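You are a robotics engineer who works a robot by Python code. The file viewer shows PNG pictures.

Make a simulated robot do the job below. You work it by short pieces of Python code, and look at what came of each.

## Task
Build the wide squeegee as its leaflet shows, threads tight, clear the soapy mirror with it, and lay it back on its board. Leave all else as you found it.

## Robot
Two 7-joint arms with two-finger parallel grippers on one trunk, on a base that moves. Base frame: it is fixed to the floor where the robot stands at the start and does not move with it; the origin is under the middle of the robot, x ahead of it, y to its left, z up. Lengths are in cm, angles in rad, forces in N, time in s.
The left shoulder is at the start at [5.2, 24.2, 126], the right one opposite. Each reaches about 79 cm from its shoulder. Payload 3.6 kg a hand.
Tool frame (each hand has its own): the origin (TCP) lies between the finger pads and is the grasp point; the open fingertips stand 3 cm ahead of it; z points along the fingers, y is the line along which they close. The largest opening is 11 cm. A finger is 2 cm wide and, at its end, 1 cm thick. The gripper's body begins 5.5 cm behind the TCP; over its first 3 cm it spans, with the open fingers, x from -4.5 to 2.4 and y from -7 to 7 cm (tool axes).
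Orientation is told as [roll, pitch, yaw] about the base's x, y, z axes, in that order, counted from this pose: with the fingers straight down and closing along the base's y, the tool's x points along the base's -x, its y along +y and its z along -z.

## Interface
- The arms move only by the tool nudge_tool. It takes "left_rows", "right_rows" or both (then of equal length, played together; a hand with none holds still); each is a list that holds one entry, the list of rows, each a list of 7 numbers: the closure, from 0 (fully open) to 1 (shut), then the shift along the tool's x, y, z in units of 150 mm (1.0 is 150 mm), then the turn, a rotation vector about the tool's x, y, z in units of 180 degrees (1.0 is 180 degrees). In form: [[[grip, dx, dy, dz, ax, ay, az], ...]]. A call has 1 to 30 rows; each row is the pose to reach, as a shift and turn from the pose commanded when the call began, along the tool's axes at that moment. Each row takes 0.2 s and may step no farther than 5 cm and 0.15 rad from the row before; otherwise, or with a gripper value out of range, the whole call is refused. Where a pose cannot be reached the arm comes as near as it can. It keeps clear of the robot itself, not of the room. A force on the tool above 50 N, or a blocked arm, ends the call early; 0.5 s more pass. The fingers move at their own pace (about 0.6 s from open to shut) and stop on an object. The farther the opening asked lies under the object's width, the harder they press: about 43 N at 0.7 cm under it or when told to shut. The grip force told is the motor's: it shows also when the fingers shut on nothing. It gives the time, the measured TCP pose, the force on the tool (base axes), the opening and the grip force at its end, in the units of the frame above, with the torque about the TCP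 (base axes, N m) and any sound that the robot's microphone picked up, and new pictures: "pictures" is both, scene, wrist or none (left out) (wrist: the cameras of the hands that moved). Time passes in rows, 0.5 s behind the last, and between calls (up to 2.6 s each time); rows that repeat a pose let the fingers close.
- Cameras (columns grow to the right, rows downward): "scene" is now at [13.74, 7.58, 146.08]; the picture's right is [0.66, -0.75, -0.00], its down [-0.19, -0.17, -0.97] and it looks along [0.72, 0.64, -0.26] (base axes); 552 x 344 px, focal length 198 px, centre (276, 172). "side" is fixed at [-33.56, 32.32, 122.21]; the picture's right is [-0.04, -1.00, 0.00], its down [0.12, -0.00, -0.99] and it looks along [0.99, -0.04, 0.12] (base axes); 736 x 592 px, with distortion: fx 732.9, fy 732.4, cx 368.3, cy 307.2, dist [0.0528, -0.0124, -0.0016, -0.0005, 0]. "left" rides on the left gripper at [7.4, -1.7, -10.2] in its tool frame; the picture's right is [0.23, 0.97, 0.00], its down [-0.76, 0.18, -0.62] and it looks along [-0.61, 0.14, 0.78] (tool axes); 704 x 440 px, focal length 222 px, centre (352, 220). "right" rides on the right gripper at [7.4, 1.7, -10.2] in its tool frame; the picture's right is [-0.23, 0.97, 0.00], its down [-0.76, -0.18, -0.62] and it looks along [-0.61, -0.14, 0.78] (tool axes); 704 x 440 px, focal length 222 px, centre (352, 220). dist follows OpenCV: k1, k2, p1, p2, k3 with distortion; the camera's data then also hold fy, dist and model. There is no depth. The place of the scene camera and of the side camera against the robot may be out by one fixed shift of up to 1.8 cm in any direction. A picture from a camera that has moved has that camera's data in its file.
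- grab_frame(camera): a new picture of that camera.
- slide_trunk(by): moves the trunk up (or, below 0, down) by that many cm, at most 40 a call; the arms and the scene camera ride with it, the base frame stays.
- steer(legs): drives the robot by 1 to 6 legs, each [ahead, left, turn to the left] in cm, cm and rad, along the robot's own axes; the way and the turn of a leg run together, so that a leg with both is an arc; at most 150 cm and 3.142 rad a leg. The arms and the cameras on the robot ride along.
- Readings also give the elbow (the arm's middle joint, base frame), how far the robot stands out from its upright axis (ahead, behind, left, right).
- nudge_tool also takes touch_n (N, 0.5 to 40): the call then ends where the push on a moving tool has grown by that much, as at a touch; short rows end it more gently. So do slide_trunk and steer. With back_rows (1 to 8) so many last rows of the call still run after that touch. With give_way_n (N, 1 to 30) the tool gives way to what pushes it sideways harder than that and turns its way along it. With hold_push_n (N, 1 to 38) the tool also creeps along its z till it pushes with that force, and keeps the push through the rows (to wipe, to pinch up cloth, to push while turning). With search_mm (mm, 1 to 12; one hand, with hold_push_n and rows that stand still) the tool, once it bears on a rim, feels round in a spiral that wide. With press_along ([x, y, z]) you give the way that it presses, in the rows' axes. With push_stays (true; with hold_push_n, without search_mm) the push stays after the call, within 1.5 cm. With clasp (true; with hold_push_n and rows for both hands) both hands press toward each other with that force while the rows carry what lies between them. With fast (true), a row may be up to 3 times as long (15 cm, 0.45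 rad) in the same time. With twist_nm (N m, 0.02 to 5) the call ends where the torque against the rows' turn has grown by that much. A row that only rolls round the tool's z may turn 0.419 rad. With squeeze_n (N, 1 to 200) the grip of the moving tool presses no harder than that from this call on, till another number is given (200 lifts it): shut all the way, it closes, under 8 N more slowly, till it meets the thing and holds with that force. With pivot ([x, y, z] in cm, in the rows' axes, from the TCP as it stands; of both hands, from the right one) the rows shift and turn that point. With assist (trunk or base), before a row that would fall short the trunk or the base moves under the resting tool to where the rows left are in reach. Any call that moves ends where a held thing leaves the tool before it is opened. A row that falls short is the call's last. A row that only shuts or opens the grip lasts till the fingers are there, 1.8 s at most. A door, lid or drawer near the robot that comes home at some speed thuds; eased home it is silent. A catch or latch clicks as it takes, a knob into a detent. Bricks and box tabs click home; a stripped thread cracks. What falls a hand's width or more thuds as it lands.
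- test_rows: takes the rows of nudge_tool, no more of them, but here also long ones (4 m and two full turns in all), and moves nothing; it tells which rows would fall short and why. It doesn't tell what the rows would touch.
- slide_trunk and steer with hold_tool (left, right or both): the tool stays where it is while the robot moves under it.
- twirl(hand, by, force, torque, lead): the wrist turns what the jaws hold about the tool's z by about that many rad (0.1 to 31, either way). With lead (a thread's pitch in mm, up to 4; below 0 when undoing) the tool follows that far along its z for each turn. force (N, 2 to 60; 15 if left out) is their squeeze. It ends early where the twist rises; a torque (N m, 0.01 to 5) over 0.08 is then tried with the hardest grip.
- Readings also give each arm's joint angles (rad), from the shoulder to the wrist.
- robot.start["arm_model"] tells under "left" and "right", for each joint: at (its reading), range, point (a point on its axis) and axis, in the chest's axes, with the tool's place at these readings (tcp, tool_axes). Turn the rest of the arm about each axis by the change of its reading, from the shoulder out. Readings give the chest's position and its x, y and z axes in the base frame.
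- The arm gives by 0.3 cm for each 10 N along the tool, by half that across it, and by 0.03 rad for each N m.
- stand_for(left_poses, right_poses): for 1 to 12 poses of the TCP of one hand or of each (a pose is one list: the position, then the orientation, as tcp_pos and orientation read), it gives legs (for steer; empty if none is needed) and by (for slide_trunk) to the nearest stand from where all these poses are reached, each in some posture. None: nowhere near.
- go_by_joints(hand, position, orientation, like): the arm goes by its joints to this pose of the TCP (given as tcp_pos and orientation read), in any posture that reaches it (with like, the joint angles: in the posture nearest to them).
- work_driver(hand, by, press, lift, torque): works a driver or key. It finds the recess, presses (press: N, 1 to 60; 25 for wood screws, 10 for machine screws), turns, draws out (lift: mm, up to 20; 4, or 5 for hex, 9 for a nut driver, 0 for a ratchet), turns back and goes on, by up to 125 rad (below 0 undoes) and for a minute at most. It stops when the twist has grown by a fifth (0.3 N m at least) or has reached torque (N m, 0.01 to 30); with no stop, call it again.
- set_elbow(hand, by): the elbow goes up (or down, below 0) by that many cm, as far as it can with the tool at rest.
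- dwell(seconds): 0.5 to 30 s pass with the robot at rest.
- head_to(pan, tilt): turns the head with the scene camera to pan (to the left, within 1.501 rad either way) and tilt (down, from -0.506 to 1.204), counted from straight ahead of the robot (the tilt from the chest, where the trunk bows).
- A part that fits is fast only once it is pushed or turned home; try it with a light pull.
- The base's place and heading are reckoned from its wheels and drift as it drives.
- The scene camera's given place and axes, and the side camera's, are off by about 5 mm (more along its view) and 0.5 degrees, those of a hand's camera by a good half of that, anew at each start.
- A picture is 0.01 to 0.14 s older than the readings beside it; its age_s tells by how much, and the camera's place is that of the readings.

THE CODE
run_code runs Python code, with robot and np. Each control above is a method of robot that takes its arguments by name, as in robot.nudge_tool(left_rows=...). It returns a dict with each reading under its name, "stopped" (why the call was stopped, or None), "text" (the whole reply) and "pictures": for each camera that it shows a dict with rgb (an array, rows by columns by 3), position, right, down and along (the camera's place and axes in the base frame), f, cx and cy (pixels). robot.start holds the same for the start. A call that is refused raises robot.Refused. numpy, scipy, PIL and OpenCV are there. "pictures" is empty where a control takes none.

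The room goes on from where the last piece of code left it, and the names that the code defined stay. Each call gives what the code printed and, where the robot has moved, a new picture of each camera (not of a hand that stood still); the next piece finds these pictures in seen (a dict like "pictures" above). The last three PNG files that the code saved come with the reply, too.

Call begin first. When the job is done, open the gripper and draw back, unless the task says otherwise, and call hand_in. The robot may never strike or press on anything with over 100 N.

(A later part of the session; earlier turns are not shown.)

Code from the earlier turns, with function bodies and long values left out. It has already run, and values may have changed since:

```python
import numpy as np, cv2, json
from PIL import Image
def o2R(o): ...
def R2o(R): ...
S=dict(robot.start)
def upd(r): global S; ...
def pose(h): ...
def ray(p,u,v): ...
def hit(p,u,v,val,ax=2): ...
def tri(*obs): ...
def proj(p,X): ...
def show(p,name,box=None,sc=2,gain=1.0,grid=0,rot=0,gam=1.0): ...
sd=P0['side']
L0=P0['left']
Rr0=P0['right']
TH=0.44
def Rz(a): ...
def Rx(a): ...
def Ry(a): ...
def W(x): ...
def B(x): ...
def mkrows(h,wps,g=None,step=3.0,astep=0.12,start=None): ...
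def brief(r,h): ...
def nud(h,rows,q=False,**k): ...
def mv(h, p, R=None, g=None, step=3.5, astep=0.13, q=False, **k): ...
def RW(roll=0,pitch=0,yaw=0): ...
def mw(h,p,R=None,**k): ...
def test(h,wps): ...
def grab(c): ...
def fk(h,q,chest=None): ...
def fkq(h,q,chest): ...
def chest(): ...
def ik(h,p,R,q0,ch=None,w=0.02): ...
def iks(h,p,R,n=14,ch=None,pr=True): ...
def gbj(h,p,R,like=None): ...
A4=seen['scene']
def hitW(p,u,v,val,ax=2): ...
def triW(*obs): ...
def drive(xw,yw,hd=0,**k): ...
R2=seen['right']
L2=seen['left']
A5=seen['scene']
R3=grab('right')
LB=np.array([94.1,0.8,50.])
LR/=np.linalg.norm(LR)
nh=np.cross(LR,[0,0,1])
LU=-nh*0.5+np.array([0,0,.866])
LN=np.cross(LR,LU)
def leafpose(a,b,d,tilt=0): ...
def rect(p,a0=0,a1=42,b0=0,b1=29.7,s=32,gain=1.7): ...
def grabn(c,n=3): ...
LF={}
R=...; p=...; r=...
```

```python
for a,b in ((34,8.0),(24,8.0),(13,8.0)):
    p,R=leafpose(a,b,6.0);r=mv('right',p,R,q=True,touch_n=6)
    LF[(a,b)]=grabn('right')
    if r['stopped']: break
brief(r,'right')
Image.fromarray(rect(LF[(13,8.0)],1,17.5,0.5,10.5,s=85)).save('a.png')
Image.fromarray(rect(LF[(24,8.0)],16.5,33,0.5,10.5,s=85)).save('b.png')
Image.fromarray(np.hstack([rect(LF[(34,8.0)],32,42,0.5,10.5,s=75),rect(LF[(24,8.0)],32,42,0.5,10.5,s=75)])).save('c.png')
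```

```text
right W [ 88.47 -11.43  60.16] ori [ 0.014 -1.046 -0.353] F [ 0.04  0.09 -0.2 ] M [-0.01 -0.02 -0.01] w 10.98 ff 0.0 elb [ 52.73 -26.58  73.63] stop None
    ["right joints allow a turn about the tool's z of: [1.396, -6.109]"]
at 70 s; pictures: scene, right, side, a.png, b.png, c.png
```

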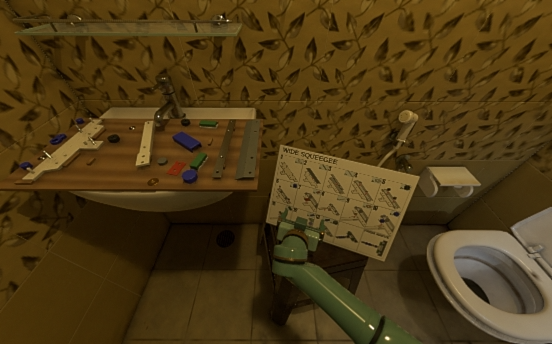

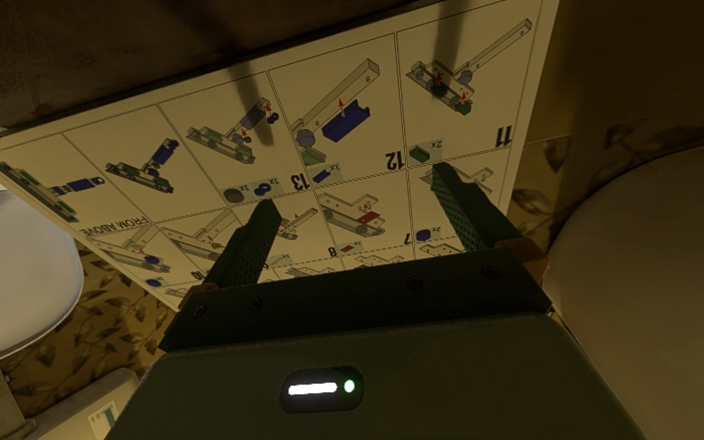

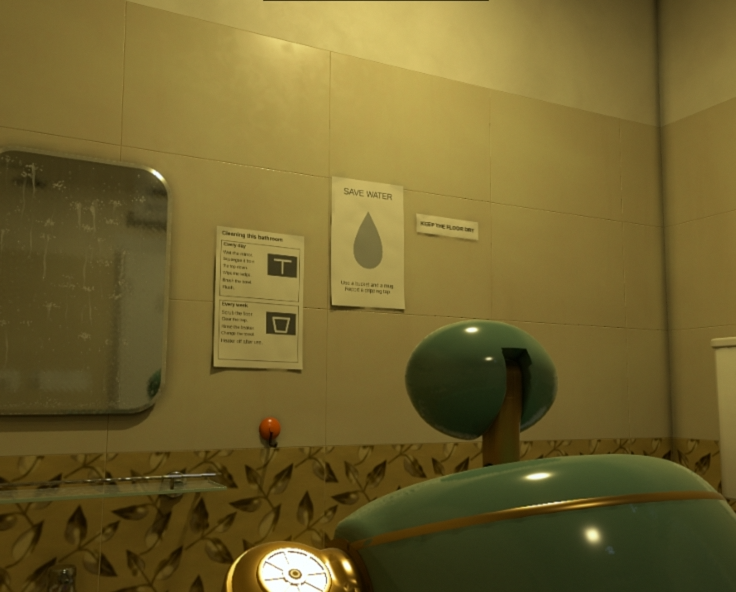

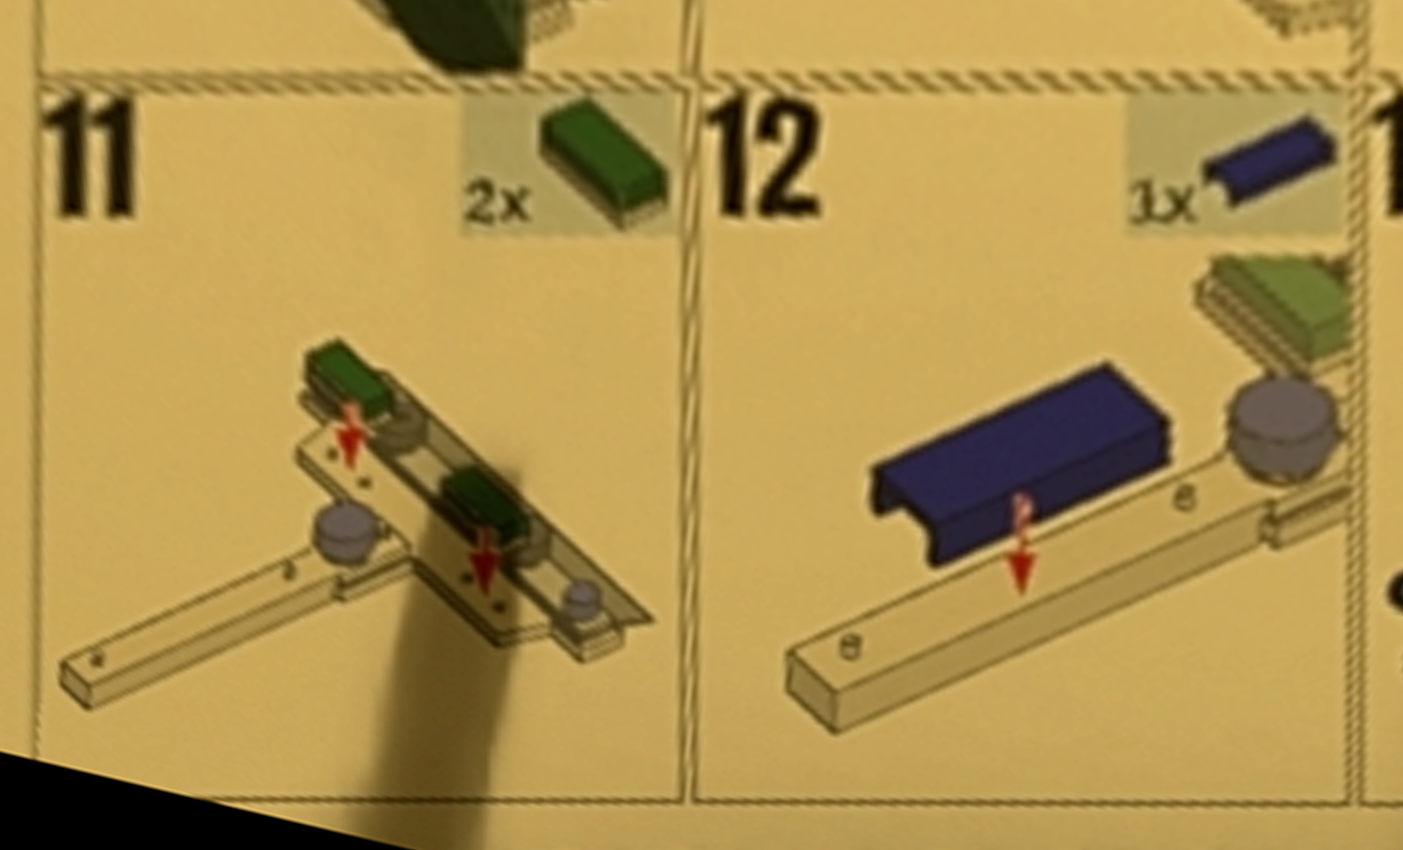

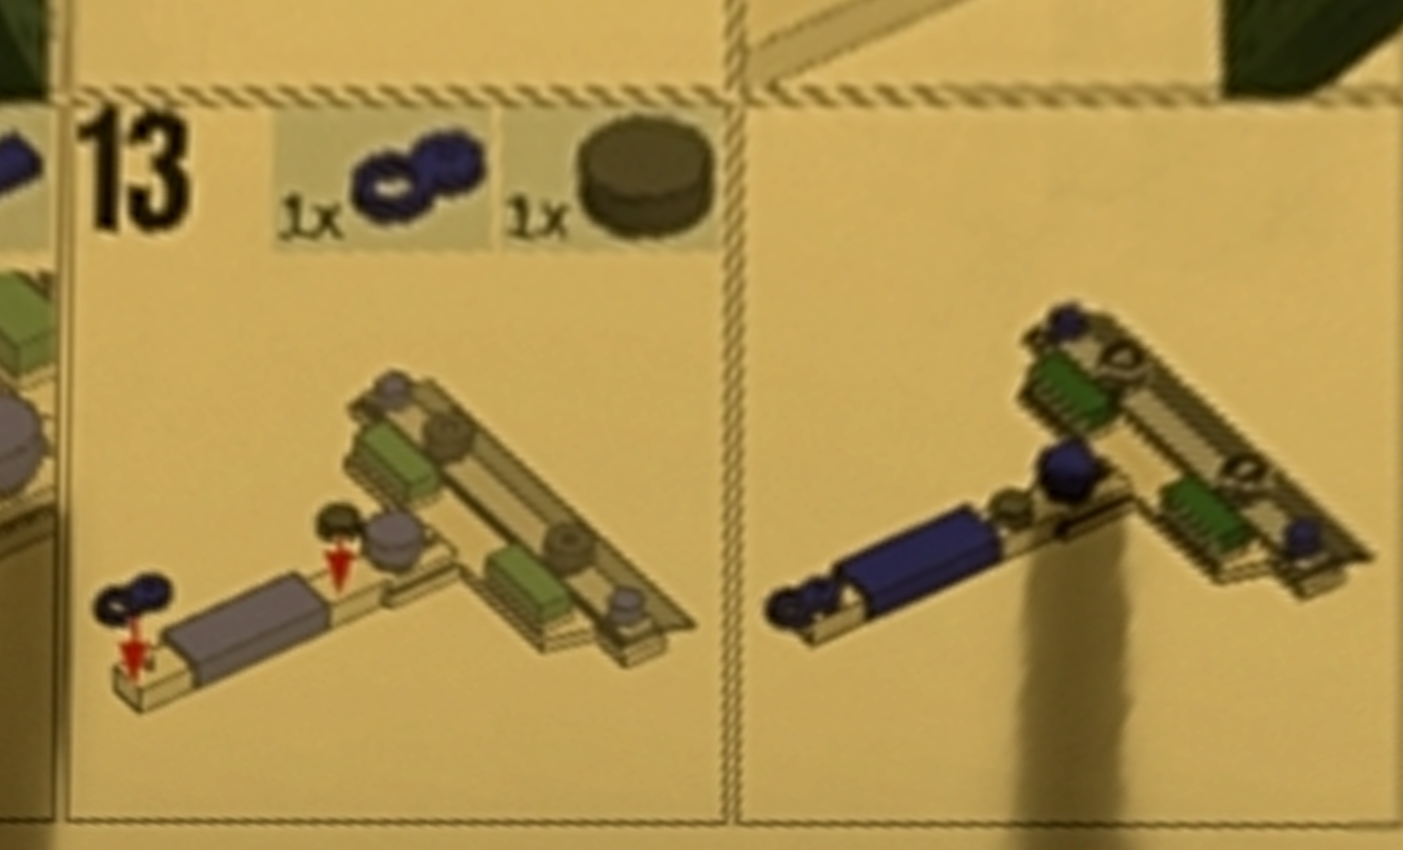

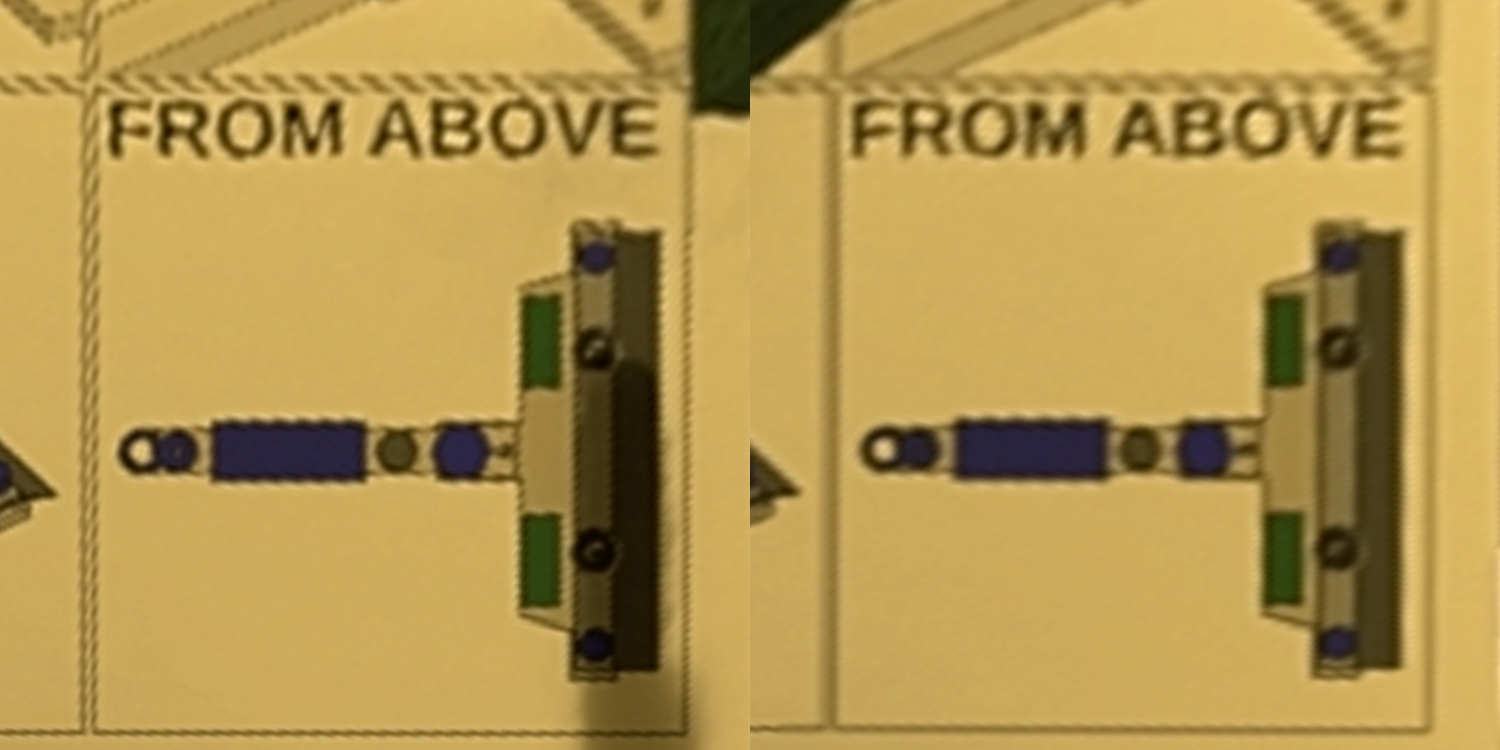

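```python
p,R=leafpose(22,14,20);mv('right',p,R)
mw('right',[72,-25,72],RW(0,-0.3,0))
CH=[]
def logch():
    x,y,a=S['robot x, y, heading'];cp,C=chest();CH.append((Rz(-a)@(cp-[x,y,0]),np.arcsin(-C[2,0])));print(CH[-1])
logch()
for by in (10,10,10):
    r=upd(robot.slide_trunk(by=by));logch()
brief(r,'right');brief(r,'left');print(S['stands out'],S['left_joint angles'])
r=upd(robot.head_to(pan=0.3,tilt=1.2));show(r['pictures']['scene'],'a',gain=2,sc=2)
```

```text
right W [ 77.02 -16.51  71.95] ori [ 0.006 -1.043 -0.344] F [0.75 0.42 0.7 ] M [-0.01  0.04  0.01] w 10.98 ff 0.1 elb [ 42.85 -31.5   72.46] stop None
    ["right joints allow a turn about the tool's z of: [1.222, -6.283]"]
right W [ 71.79 -25.09  71.97] ori [-0.002 -0.303 -0.   ] F [ 0.58  0.06 -0.3 ] M [-0.   -0.01  0.02] w 10.98 ff 0.1 elb [ 43.32 -23.75  72.35] stop None
    ["right joints allow a turn about the tool's z of: [0.0, -4.887]"]
(array([ 11.061,   0.021, 104.2  ]), np.float64(0.3108836008516258))
(array([  7.127,   0.131, 114.11 ]), np.float64(0.19330155421147643))
(array([  3.798,  -0.001, 124.11 ]), np.float64(0.10418839574129587))
(array([  1.803,  -0.005, 133.86 ]), np.float64(0.046116344332475516))
right W [ 71.81 -24.98 101.83] ori [-0.011 -0.308 -0.002] F [ 0.32 -0.26 -0.3 ] M [ 0.   -0.01  0.02] w 10.98 ff 0.0 elb [ 42.28 -25.8  103.65] stop None
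left W [56.22 21.29 91.72] ori [-0.004 -0.497  0.001] F [ 0.32 -0.48  0.1 ] M [-0.   -0.01 -0.01] w 11.0 ff 0.1 elb [ 17.87  20.35 106.94] stop None
[43.8, 32.1, 31.1, 29.9] [-0.576, -0.026, 0.014, 2.349, 0.426, -1.457, 0.386]
at 80 s; pictures: scene, right, left, side, a.png
```

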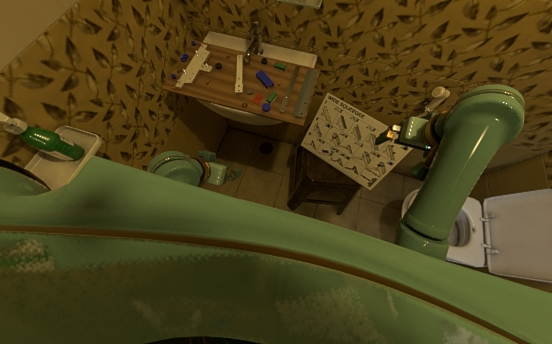

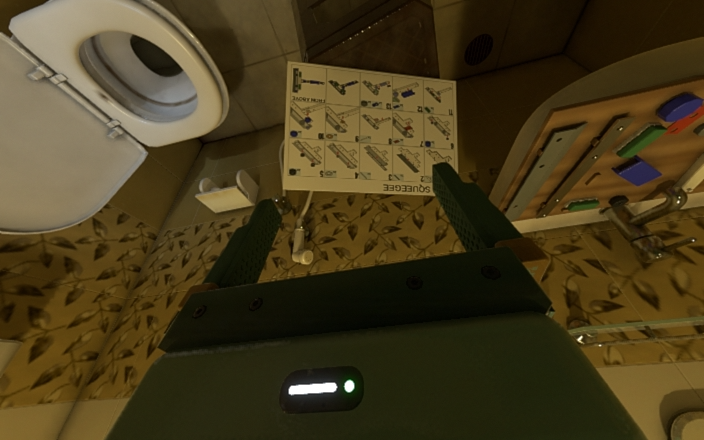

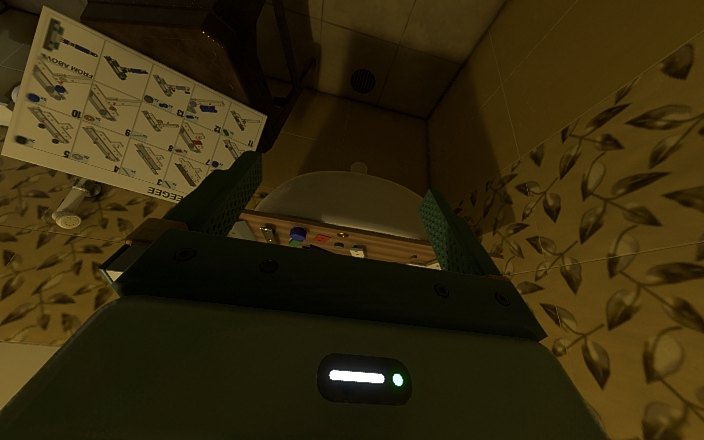

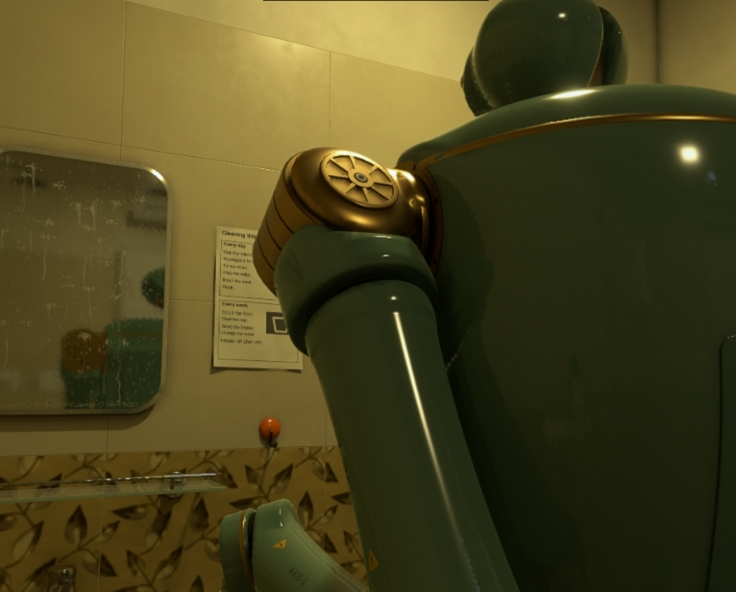

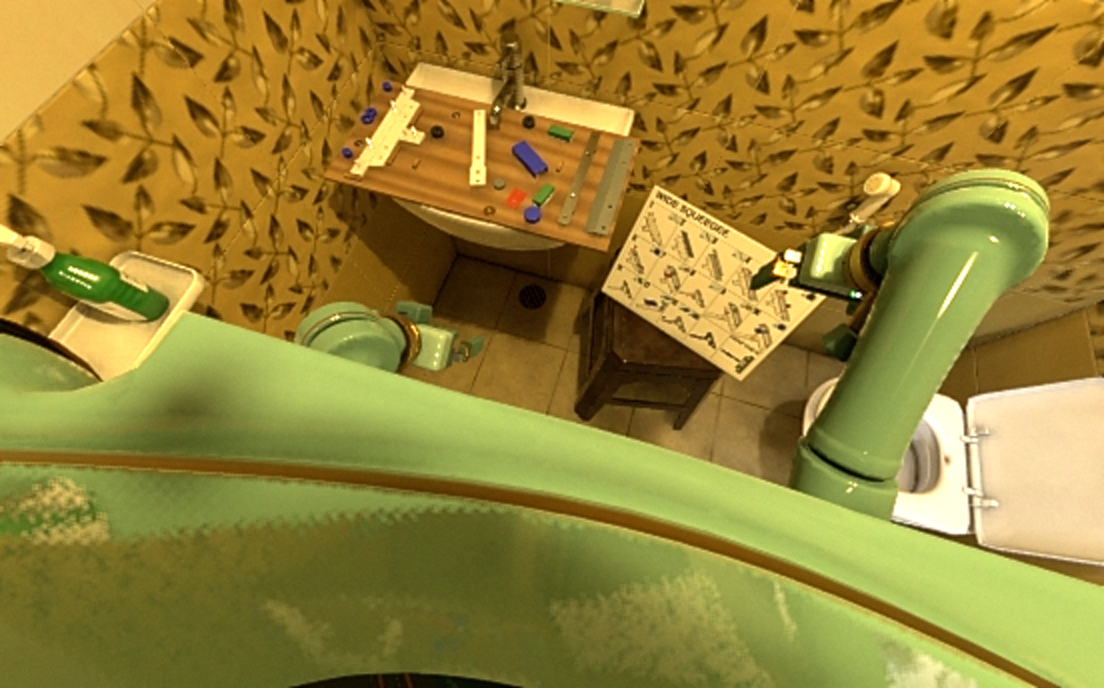

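```python
A6=seen['scene']
test('right',[(B([68,-8,92]),RW(0,0.45,0))])
mw('right',[68,-8,92],RW(0,0.45,0))
p=grab('right');
def topdown(p,x0,x1,y0,y1,z,s,gain=1.6,grid=0,gam=1.0):
    # picture: up=+x', left=+y'
    yy,xx=np.meshgrid(y1-(np.arange(int((y1-y0)*s))+.5)/s,x1-(np.arange(int((x1-x0)*s))+.5)/s)
    X=np.stack([xx,yy,np.full_like(xx,z)],-1)@Rz(TH).T-p['position']
    d=X@p['along'];u=p['cx']+p['f']*(X@p['right'])/d;v=p['cy']+p['f']*(X@p['down'])/d
    u[d<=0]=-10
    im=cv2.remap(p['rgb'],u.astype('f4'),v.astype('f4'),cv2.INTER_CUBIC)
    im=np.clip(255*(im*gain/255.)**gam,0,255).astype(np.uint8)
    if grid:
        xs=np.arange(np.ceil(x0/grid)*grid,x1,grid);ys=np.arange(np.ceil(y0/grid)*grid,y1,grid)
        for x in xs:
            cv2.putText(im,'%g'%x,(2,int((x1-x)*s)+4),0,0.42,(0,255,255),1)
            for y in ys: cv2.circle(im,(int((y1-y)*s),int((x1-x)*s)),1,(0,255,255),-1)
        for y in ys: cv2.putText(im,'%g'%y,(int((y1-y)*s)-8,12),0,0.42,(0,255,255),1)
    return im
def sv(im,n): Image.fromarray(im).save(n+'.png')
sv(topdown(p,0,125,-60,70,10,8,gain=2,grid=10),'a')
print('shelf',triW((A6,103,139),(A4,149,226),(L0,470,83)), triW((A6,62,126),(A4,127,216),(L0,539,70)))
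```

```text
every row is in reach
right W [68.06 -7.78 92.  ] ori [0.001 0.454 0.001] F [-0.43 -0.9   0.3 ] M [0.02 0.02 0.  ] w 10.98 ff 0.1 elb [ 56.96 -28.68 112.88] stop None
    ["right joints allow a turn about the tool's z of: [1.396, -4.887]"]
shelf (array([52.07, 52.95, 96.88]), [0.54, 0.93, 0.79]) (array([52.44, 63.92, 98.34]), [0.84, 0.88, 0.29])
at 83 s; pictures: scene, right, side, a.png
```

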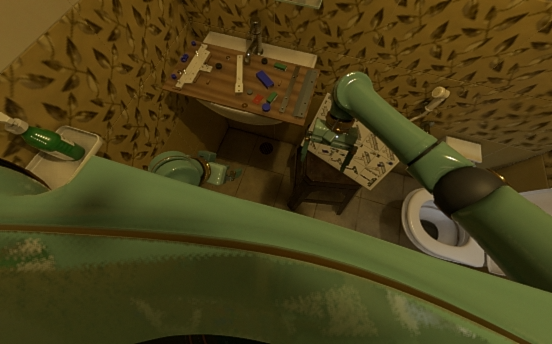

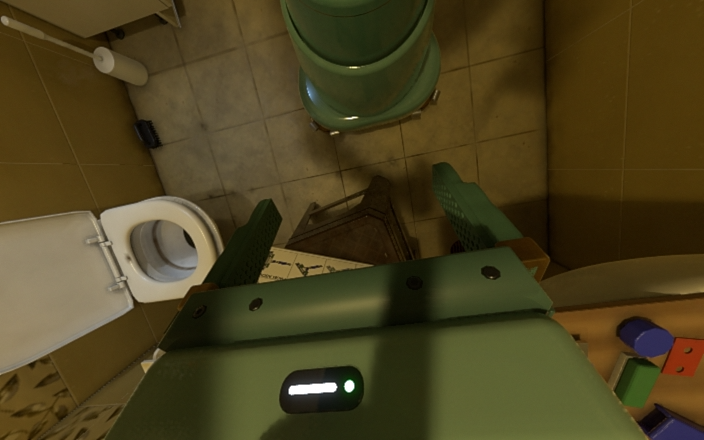

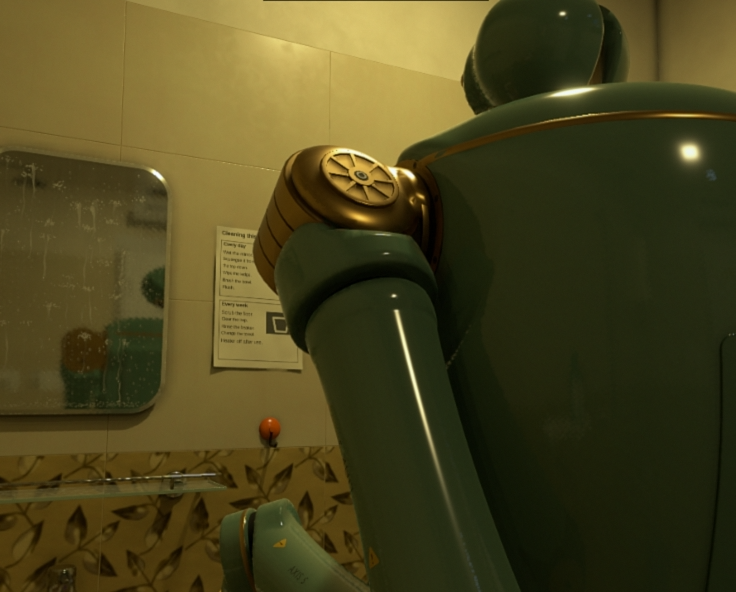

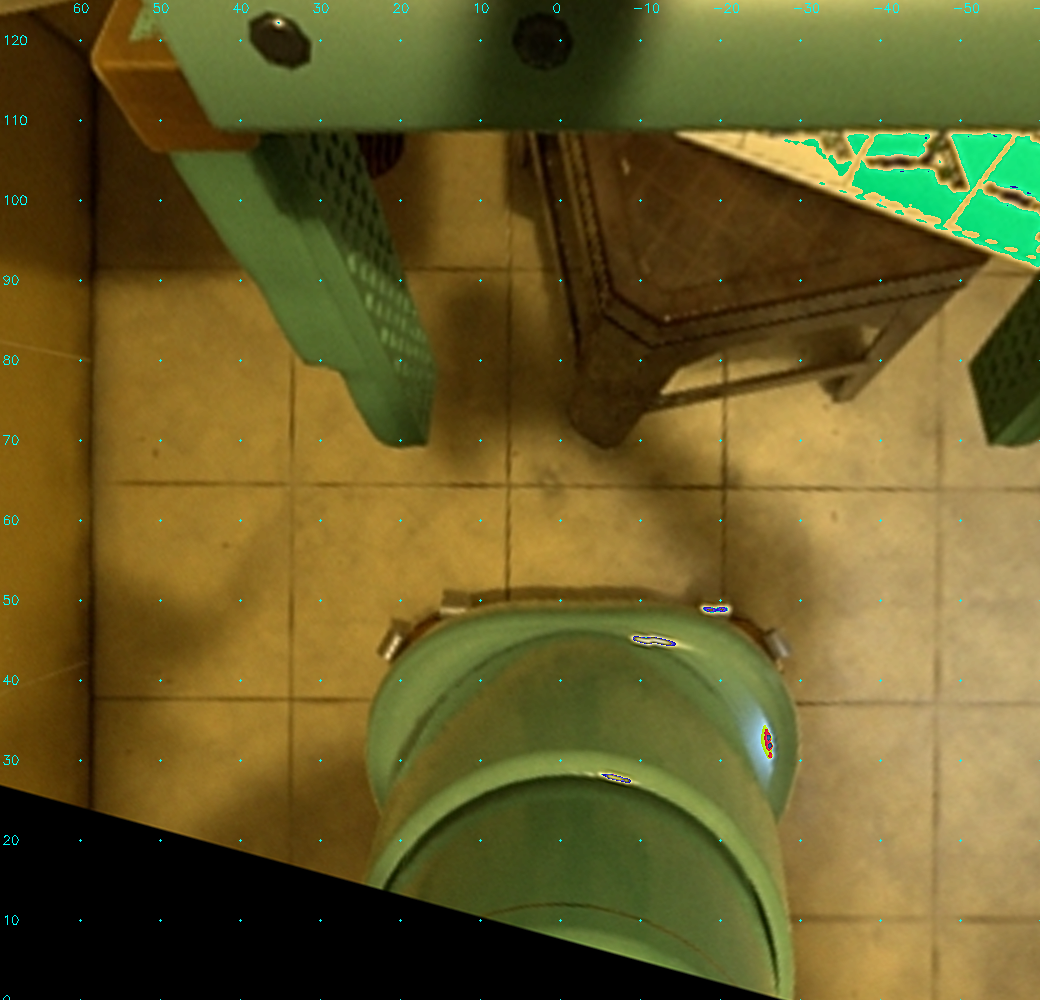

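```python
def topdown(p,x0,x1,y0,y1,z,s,gain=1.6,grid=0,gam=1.0):
    yy,xx=np.meshgrid(y1-(np.arange(int((y1-y0)*s))+.5)/s,x1-(np.arange(int((x1-x0)*s))+.5)/s)
    X=np.stack([xx,yy,np.full_like(xx,z)],-1)@Rz(TH).T-p['position']
    d=X@p['along'];u=p['cx']+p['f']*(X@p['right'])/d;v=p['cy']+p['f']*(X@p['down'])/d
    u[d<=0]=-10
    im=cv2.remap(p['rgb'],u.astype('f4'),v.astype('f4'),cv2.INTER_CUBIC).astype(float)
    im=np.clip(255*(im*gain/255.)**gam,0,255).astype(np.uint8)
    if grid:
        xs=np.arange(np.ceil(x0/grid)*grid,x1,grid);ys=np.arange(np.ceil(y0/grid)*grid,y1,grid)
        for x in xs:
            cv2.putText(im,'%g'%x,(2,int((x1-x)*s)+4),0,0.42,(0,255,255),1)
            for y in ys: cv2.circle(im,(int((y1-y)*s),int((x1-x)*s)),1,(0,255,255),-1)
        for y in ys: cv2.putText(im,'%g'%y,(int((y1-y)*s)-8,12),0,0.42,(0,255,255),1)
    return im
def chestat(xw,yw,hd,z):
    zs=[104.2,114.1,124.1,133.9,145,165];fx=np.interp(z,zs,[11.06,7.13,3.8,1.8,0.5,0]);pt=np.interp(z,zs,[.311,.193,.104,.046,.01,0])
    return B([xw,yw,0])+Rz(TH+hd)@[fx,0,z], Rz(TH+hd)@Ry(pt)
pts=[(96,4),(105,16),(86,17),(97,30),(106,51),(86,51),(106,56),(96,45),(96,30)]
for st in ((57,24,0.6,126),(57,24,0.8,126),(58,26,0.7,130),(58,26,0.9,132)):
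    ch=chestat(*st);print(st,'rsh',W(ch[0]+ch[1]@[1.94,-24.2,0]),'lsh',W(ch[0]+ch[1]@[1.94,24.2,0]))
    for x,y in pts:
        q,e=ik('right',B([x,y,87]),RW(0,0,0),np.array([0.6,0.9,-0.9,1.3,1.5,-1.6,1.2]),ch,w=0.05)
        P,_=fkq('right',q,ch)
        print('  ',(x,y),round(e,2),q.round(2),W(P[3]).round(0),round(np.linalg.norm(P[5]-P[1]),1))
```

```text
(57, 24, 0.6, 126) rsh [ 75.07   7.04 125.82] lsh [ 47.75  46.99 125.82]
   (96, 4) 0.0 [ 0.37  1.61 -1.19  2.34  1.16 -1.09  1.87] [ 94. -18. 125.] 29.0
   (105, 16) 0.0 [ 0.51  1.13 -0.89  2.02  1.52 -1.66  1.88] [ 97. -11. 113.] 37.0
   (86, 17) 0.01 [ 0.22  1.   -1.01  2.49  1.23 -1.98  2.5 ] [ 92. -11. 107.] 24.7
   (97, 30) 0.0 [ 0.73  0.71 -1.12  2.    1.53 -2.    2.37] [ 99.   1. 106.] 37.4
   (106, 51) 0.0 [ 1.11  0.02 -1.13  0.83  1.45 -1.78  1.87] [ 97.  24. 111.] 57.3
   (86, 51) 0.0 [ 1.01  0.01 -1.41  1.41  1.53 -1.94  2.57] [ 94.  23. 107.] 49.4
   (106, 56) 0.69 [ 1.28 -0.29 -1.35  0.2   1.6  -1.49  1.54] [ 91.  32. 116.] 60.3
   (96, 45) 0.0 [ 0.91  0.25 -1.18  1.51  1.51 -2.04  2.37] [ 97.  16. 105.] 47.7
   (96, 30) 0.0 [ 0.72  0.7  -1.14  2.02  1.52 -2.01  2.4 ] [ 99.   1. 106.] 36.8
(57, 24, 0.8, 126) rsh [ 78.08  10.97 125.82] lsh [ 43.36  44.69 125.82]
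   (96, 4) 0.0 [ 0.51  1.81 -1.62  2.39  0.82 -0.79  2.06] [ 99. -12. 130.] 27.6
   (105, 16) 0.0 [ 0.4   1.49 -1.01  2.15  1.41 -1.24  1.91] [102.  -8. 121.] 33.8
   (86, 17) 2.32 [-0.49  0.71 -0.28  2.49  1.14 -2.1   2.23] [ 85. -11. 104.] 24.7
   (97, 30) 0.0 [ 0.55  0.95 -1.01  2.17  1.47 -1.88  2.44] [102.   2. 109.] 33.4
   (106, 51) 0.0 [ 0.99  0.36 -1.04  1.21  1.51 -1.89  2.09] [101.  23. 108.] 52.7
   (86, 51) 0.0 [ 0.94  0.24 -1.33  1.63  1.54 -2.01  2.74] [ 98.  25. 106.] 45.4
   (106, 56) 0.0 [ 1.09  0.18 -1.07  0.9   1.46 -1.8   1.97] [ 99.  28. 110.] 56.6
   (96, 45) 0.0 [ 0.85  0.51 -1.14  1.74  1.55 -2.01  2.51] [102.  17. 106.] 43.3
   (96, 30) 0.0 [ 0.55  0.94 -1.02  2.19  1.46 -1.9   2.48] [102.   2. 108.] 32.8
(58, 26, 0.7, 130) rsh [ 77.06  10.41 129.87] lsh [ 45.88  47.43 129.87]
   (96, 4) 0.0 [ 0.28  1.64 -1.38  2.25  0.85 -0.83  1.99] [ 98. -13. 129.] 31.2
   (105, 16) 0.0 [ 0.32  1.28 -0.93  2.01  1.36 -1.35  1.82] [ 99.  -9. 119.] 37.2
   (86, 17) 0.0 [-0.04  1.08 -0.96  2.43  0.95 -1.7   2.42] [ 94. -10. 113.] 26.3
   (97, 30) 0.0 [ 0.48  0.81 -1.01  2.03  1.36 -1.86  2.29] [ 99.   1. 109.] 36.8
   (106, 51) 0.0 [ 0.97  0.21 -1.12  1.02  1.41 -1.73  1.93] [ 99.  24. 112.] 55.3
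   (86, 51) 0.0 [ 0.9   0.15 -1.42  1.5   1.43 -1.85  2.59] [ 96.  24. 109.] 47.9
   (106, 56) 0.0 [ 1.06 -0.03 -1.05  0.6   1.31 -1.62  1.74] [ 95.  30. 114.] 59.0
   (96, 45) 0.0 [ 0.74  0.38 -1.12  1.6   1.39 -1.96  2.35] [ 98.  16. 107.] 46.1
   (96, 30) 0.0 [ 0.46  0.8  -1.01  2.05  1.34 -1.88  2.32] [ 98.   1. 109.] 36.2
(58, 26, 0.9, 132) rsh [ 79.52  14.19 131.89] lsh [ 41.61  44.27 131.89]
   (96, 4) 0.0 [ 0.29  1.67 -1.7   2.21  0.35 -0.63  2.46] [104.  -6. 132.] 32.4
   (105, 16) 0.0 [ 0.23  1.5  -1.14  2.04  1.17 -0.93  1.94] [105.  -3. 127.] 36.4
   (86, 17) 0.0 [-0.24  1.19 -0.98  2.42  0.69 -1.46  2.58] [100.  -5. 118.] 26.9
   (97, 30) 0.0 [ 0.24  1.01 -0.91  2.1   1.23 -1.64  2.33] [102.   3. 114.] 35.0
   (106, 51) 0.0 [ 0.85  0.5  -1.1   1.24  1.43 -1.67  2.04] [103.  23. 113.] 52.2
   (86, 51) 0.0 [ 0.66  0.32 -1.17  1.63  1.31 -1.95  2.64] [ 96.  24. 107.] 45.5
   (106, 56) 0.0 [ 0.91  0.31 -1.02  0.97  1.36 -1.67  1.93] [100.  29. 113.] 55.9
   (96, 45) 0.0 [ 0.58  0.58 -1.01  1.73  1.34 -1.87  2.4 ] [101.  17. 109.] 43.5
   (96, 30) 0.0 [ 0.23  0.99 -0.91  2.12  1.21 -1.66  2.36] [102.   3. 113.] 34.5
at 83 s; pictures: none, as the robot has not moved
```

```python
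qs=[-0.55,0.12,0,0.75,0.8,-0.3,0.9]
P,R=fk('left',qs);print(W(P.T).T if False else [W(x) for x in P])
gbj('left',P[-1],R,qs)
print(S['stands out'])
mw('right',[62,-25,106],RW(0,0,-0.5))
print(S['stands out'],S['right_joint angles'])
r=drive(40,12,0.55)
r=upd(robot.head_to(pan=0.6,tilt=0.8))
```

```text
[array([ 33.85,  14.42, 134.13]), array([ 33.83,  21.23, 134.12]), array([ 28.62,  22.33, 126.43]), array([ 18.88,  24.93, 106.83]), array([17.46, 25.97, 97.33]), array([20.55, 27.71, 78.07]), array([20.29, 27.33, 72.58]), array([19.64, 26.42, 59.12])]
left W [19.61 26.37 59.16] ori [0.039 0.07  1.478] F [0.35 0.28 0.7 ] M [-0.02  0.01  0.01] w 11.0 ff 0.0 elb [ 18.68  25.   106.84] stop None
  q [-0.557, 0.119, 0.005, 0.756, 0.806, -0.297, 0.89]
[51.4, 32.1, 36.7, 33.8]
right W [ 61.85 -25.28 106.08] ori [-0.001  0.003 -0.506] F [-0.39  1.29 -0.6 ] M [-0.04 -0.01 -0.02] w 10.98 ff 0.1 elb [ 49.59 -51.11 121.63] stop None
    ["right joints allow a turn about the tool's z of: [0.524, -5.76]"]
[37.0, 32.1, 36.7, 55.5] [0.867, 0.967, -1.073, 2.328, 1.929, -2.154, 2.482]
base W [40.19 12.4   0.  ] 0.557 None [37.1, 30.4, 36.7, 55.5]
at 93 s; pictures: scene, right, left, side
```

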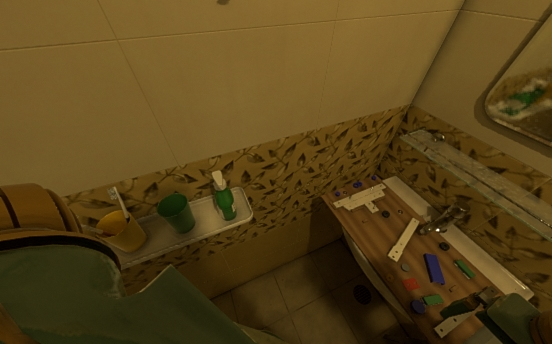

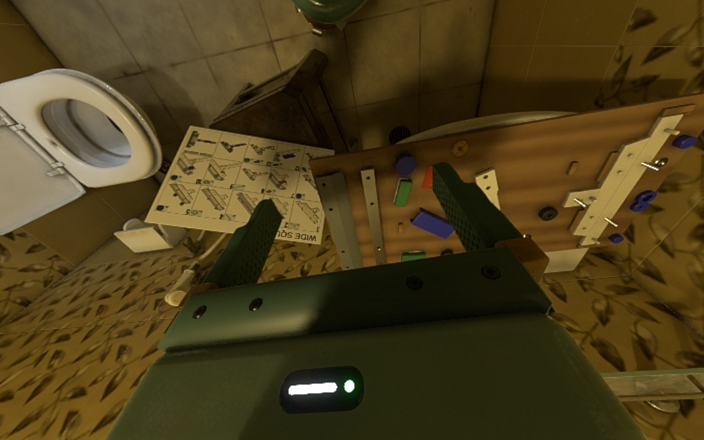

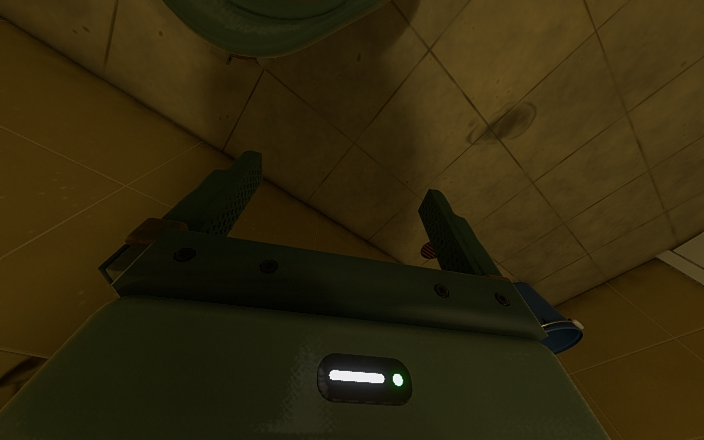

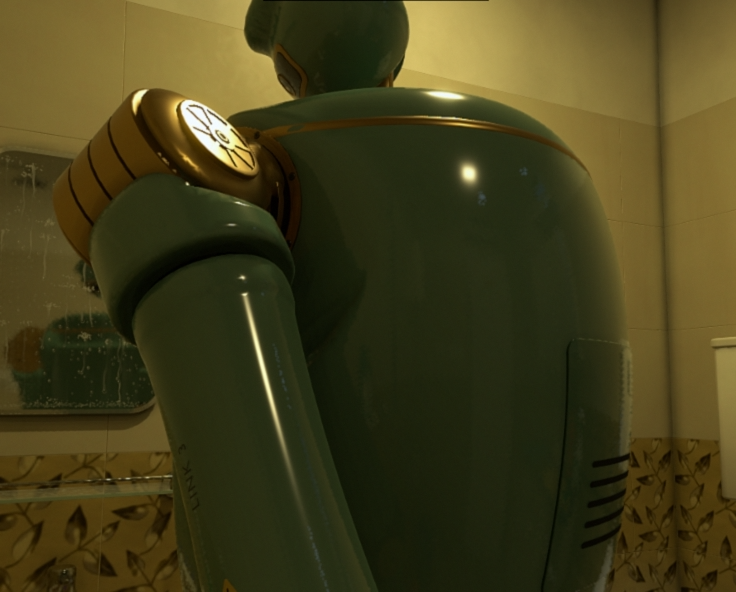

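```python
A7=seen['scene'];R4=seen['right']
show(A7,'a',box=(310,90,552,344),sc=5,gain=1.8,grid=20)
show(A5,'b',box=(80,20,300,220),sc=6,gain=1.8,grid=20)
print('side shelf',triW((A7,252,223),(A4,149,226),(L0,470,83)),'bottle',triW((A7,217,174),(A4,101,194),(L0,560,38)))
```

```text
side shelf (array([51.91, 52.73, 96.58]), [0.31, 0.92, 0.74]) bottle (array([ 46.37,  57.81, 112.47]), [1.34, 0.65, 1.38])
at 93 s; pictures: a.png, b.png
```

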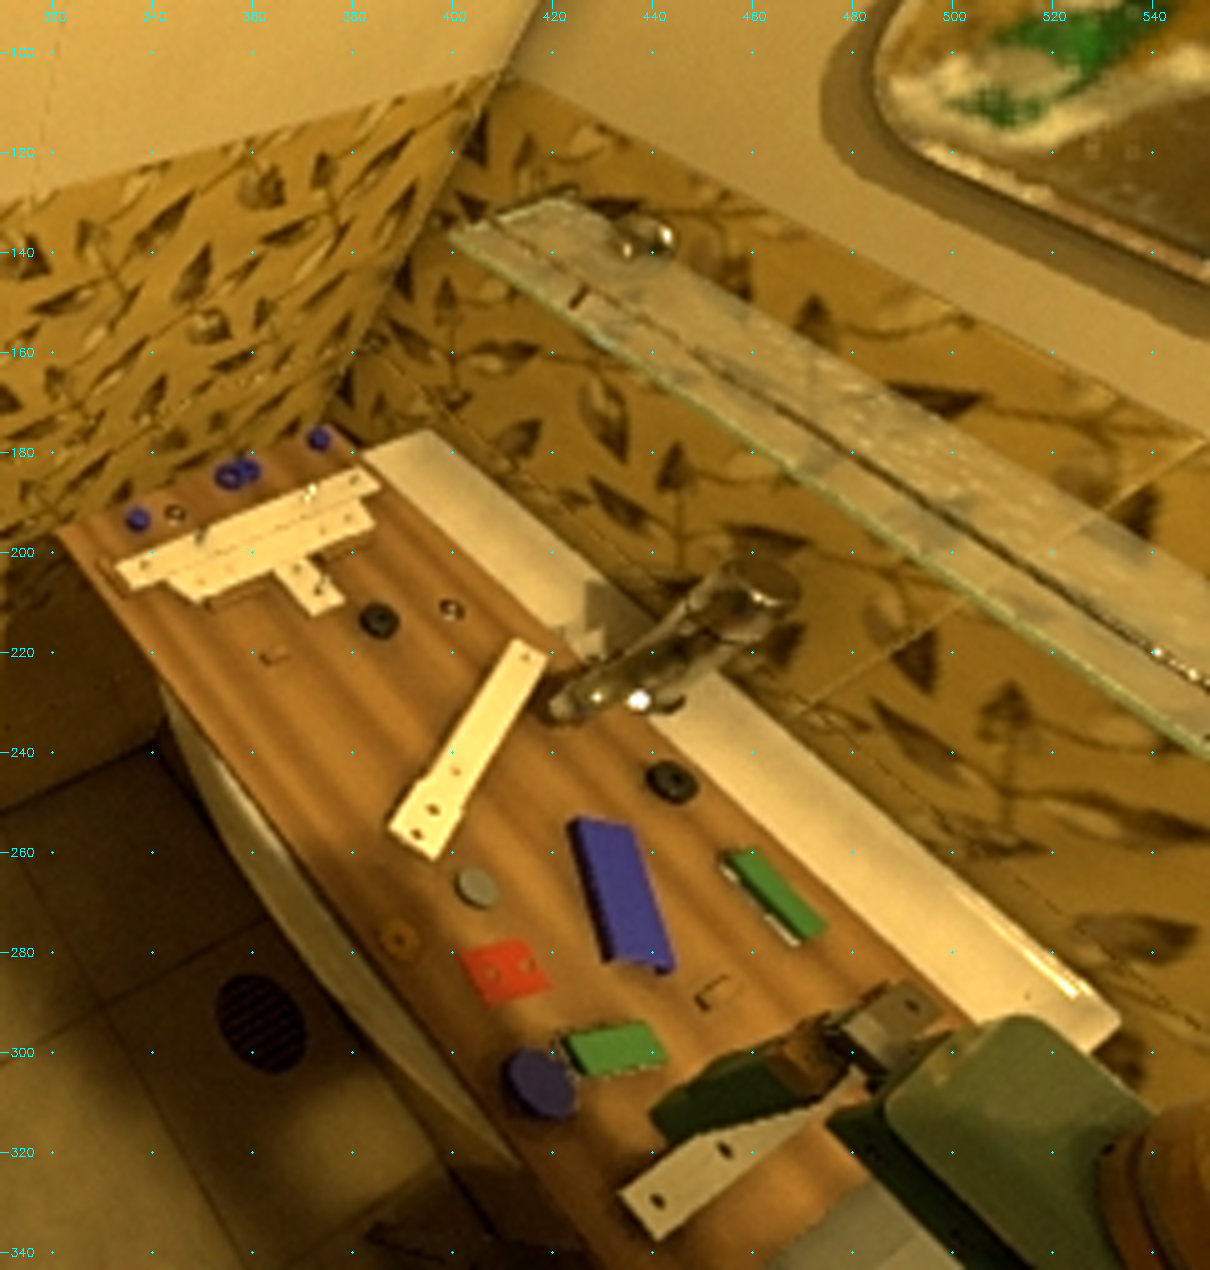

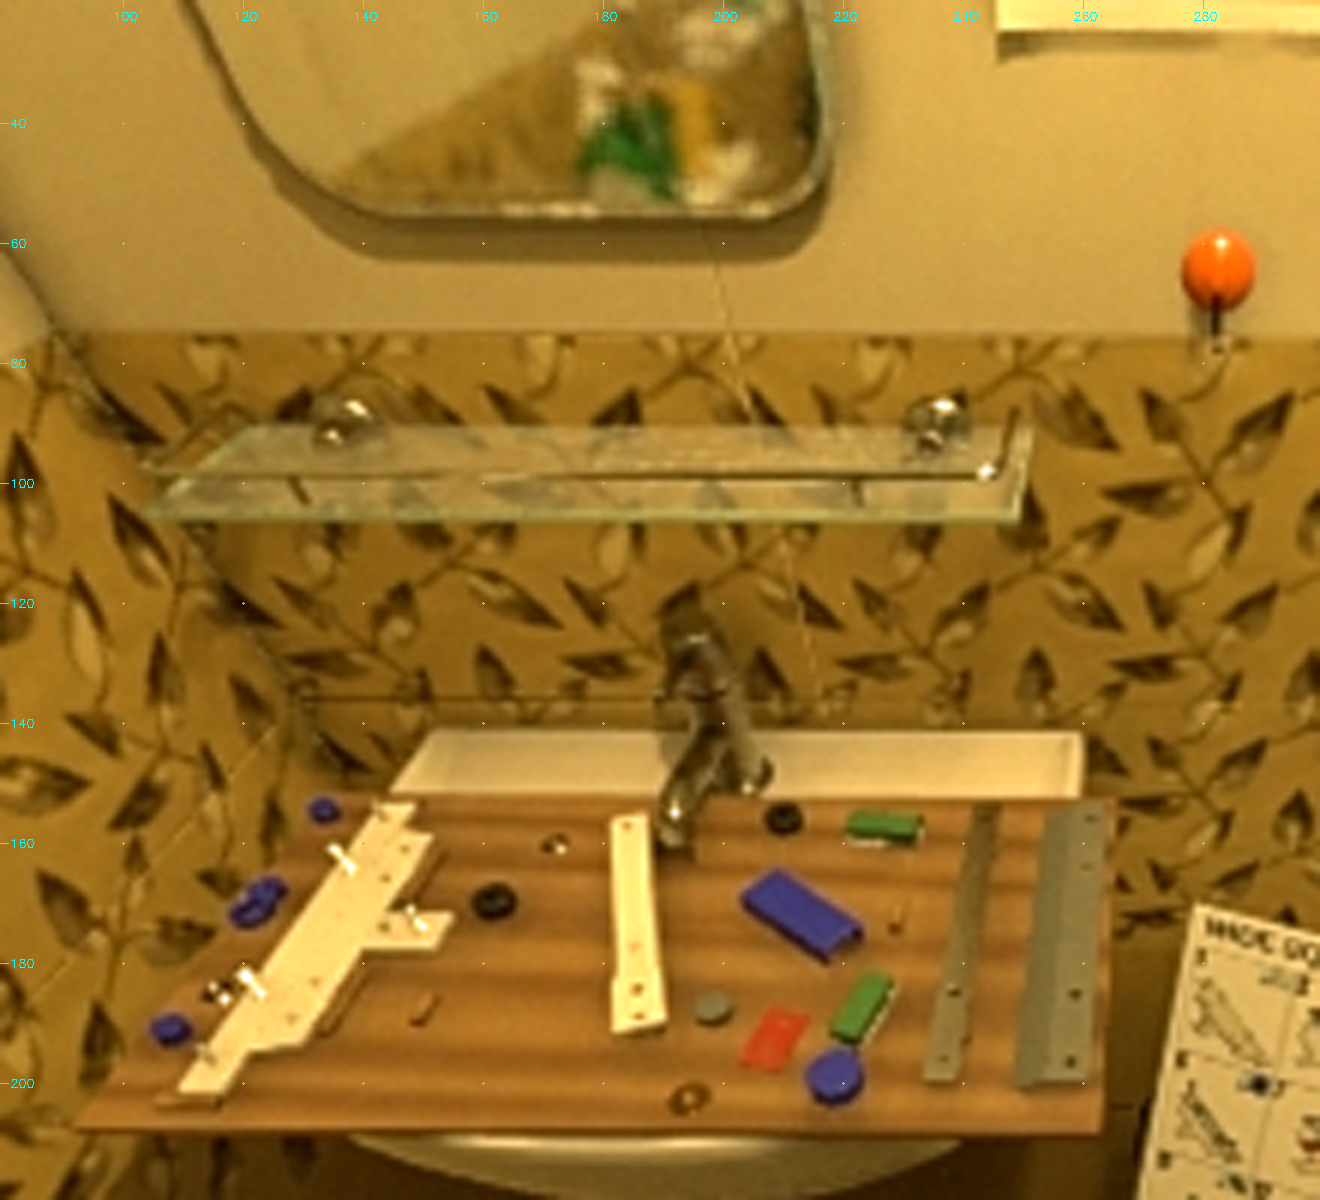

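```python
print('glass FL',triW((A7,399,137),(A5,104,105),(A4,220.5,138)))
print('glass FR',triW((A5,249,106),(A4,313,147),(sd,227,487),(Rr0,558,275)))
print('tap spout',triW((A7,421,231),(A5,191,158),(A4,263.5,180.5)),'tap top',triW((A7,461,206),(A5,195,126),(A4,269.5,162)))
print('board BL',triW((A7,376,174),(A5,132,151.5)),'FL',triW((A7,320,196),(A5,92,207.5),(R4,704,98)))
print('cap',triW((A7,373.5,177.3),(A5,133.3,154.5),(R4,617,239)), 'nut', triW((A7,385.5,213.6),(A5,161.7,169.6),(R4,547.5,213.5)))
r=drive(56,22,0.6,touch_n=8)
brief(r,'right');brief(r,'left')
r=upd(robot.head_to(pan=-0.2,tilt=0.8))
```

```text
glass FL (array([109.4 ,  57.66, 106.99]), [0.27, 0.24, 0.18])
glass FR (array([109.  ,   6.14, 106.89]), [0.72, 0.54, 0.78, 0.66])
tap spout (array([105.21,  32.23,  85.93]), [0.44, 0.32, 0.3]) tap top (array([120.06,  32.86,  91.28]), [0.3, 0.72, 0.78])
board BL (array([110.65,  59.68,  85.23]), [0.09, 0.09]) FL (array([86.77, 64.71, 77.37]), [0.82, 1.47, 1.01])
cap (array([112.34,  60.89,  81.8 ]), [0.46, 0.74, 0.71]) nut (array([102.36,  43.86,  82.23]), [0.35, 0.74, 0.67])
base W [56.05 22.4   0.  ] 0.61 None [37.0, 28.9, 36.7, 55.5]
right W [ 94.64  21.75 106.06] ori [-0.003  0.004  0.098] F [ 0.46 -0.44  0.6 ] M [0.02 0.01 0.02] w 10.98 ff 0.1 elb [ 99.57  -6.59 121.38] stop None
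left W [30.48 40.4  59.13] ori [0.039 0.073 2.078] F [0.13 0.27 0.5 ] M [-0.02 -0.01  0.04] w 11.0 ff 0.0 elb [ 30.88  38.56 106.45] stop None
at 99 s; pictures: scene, right, left, side
```

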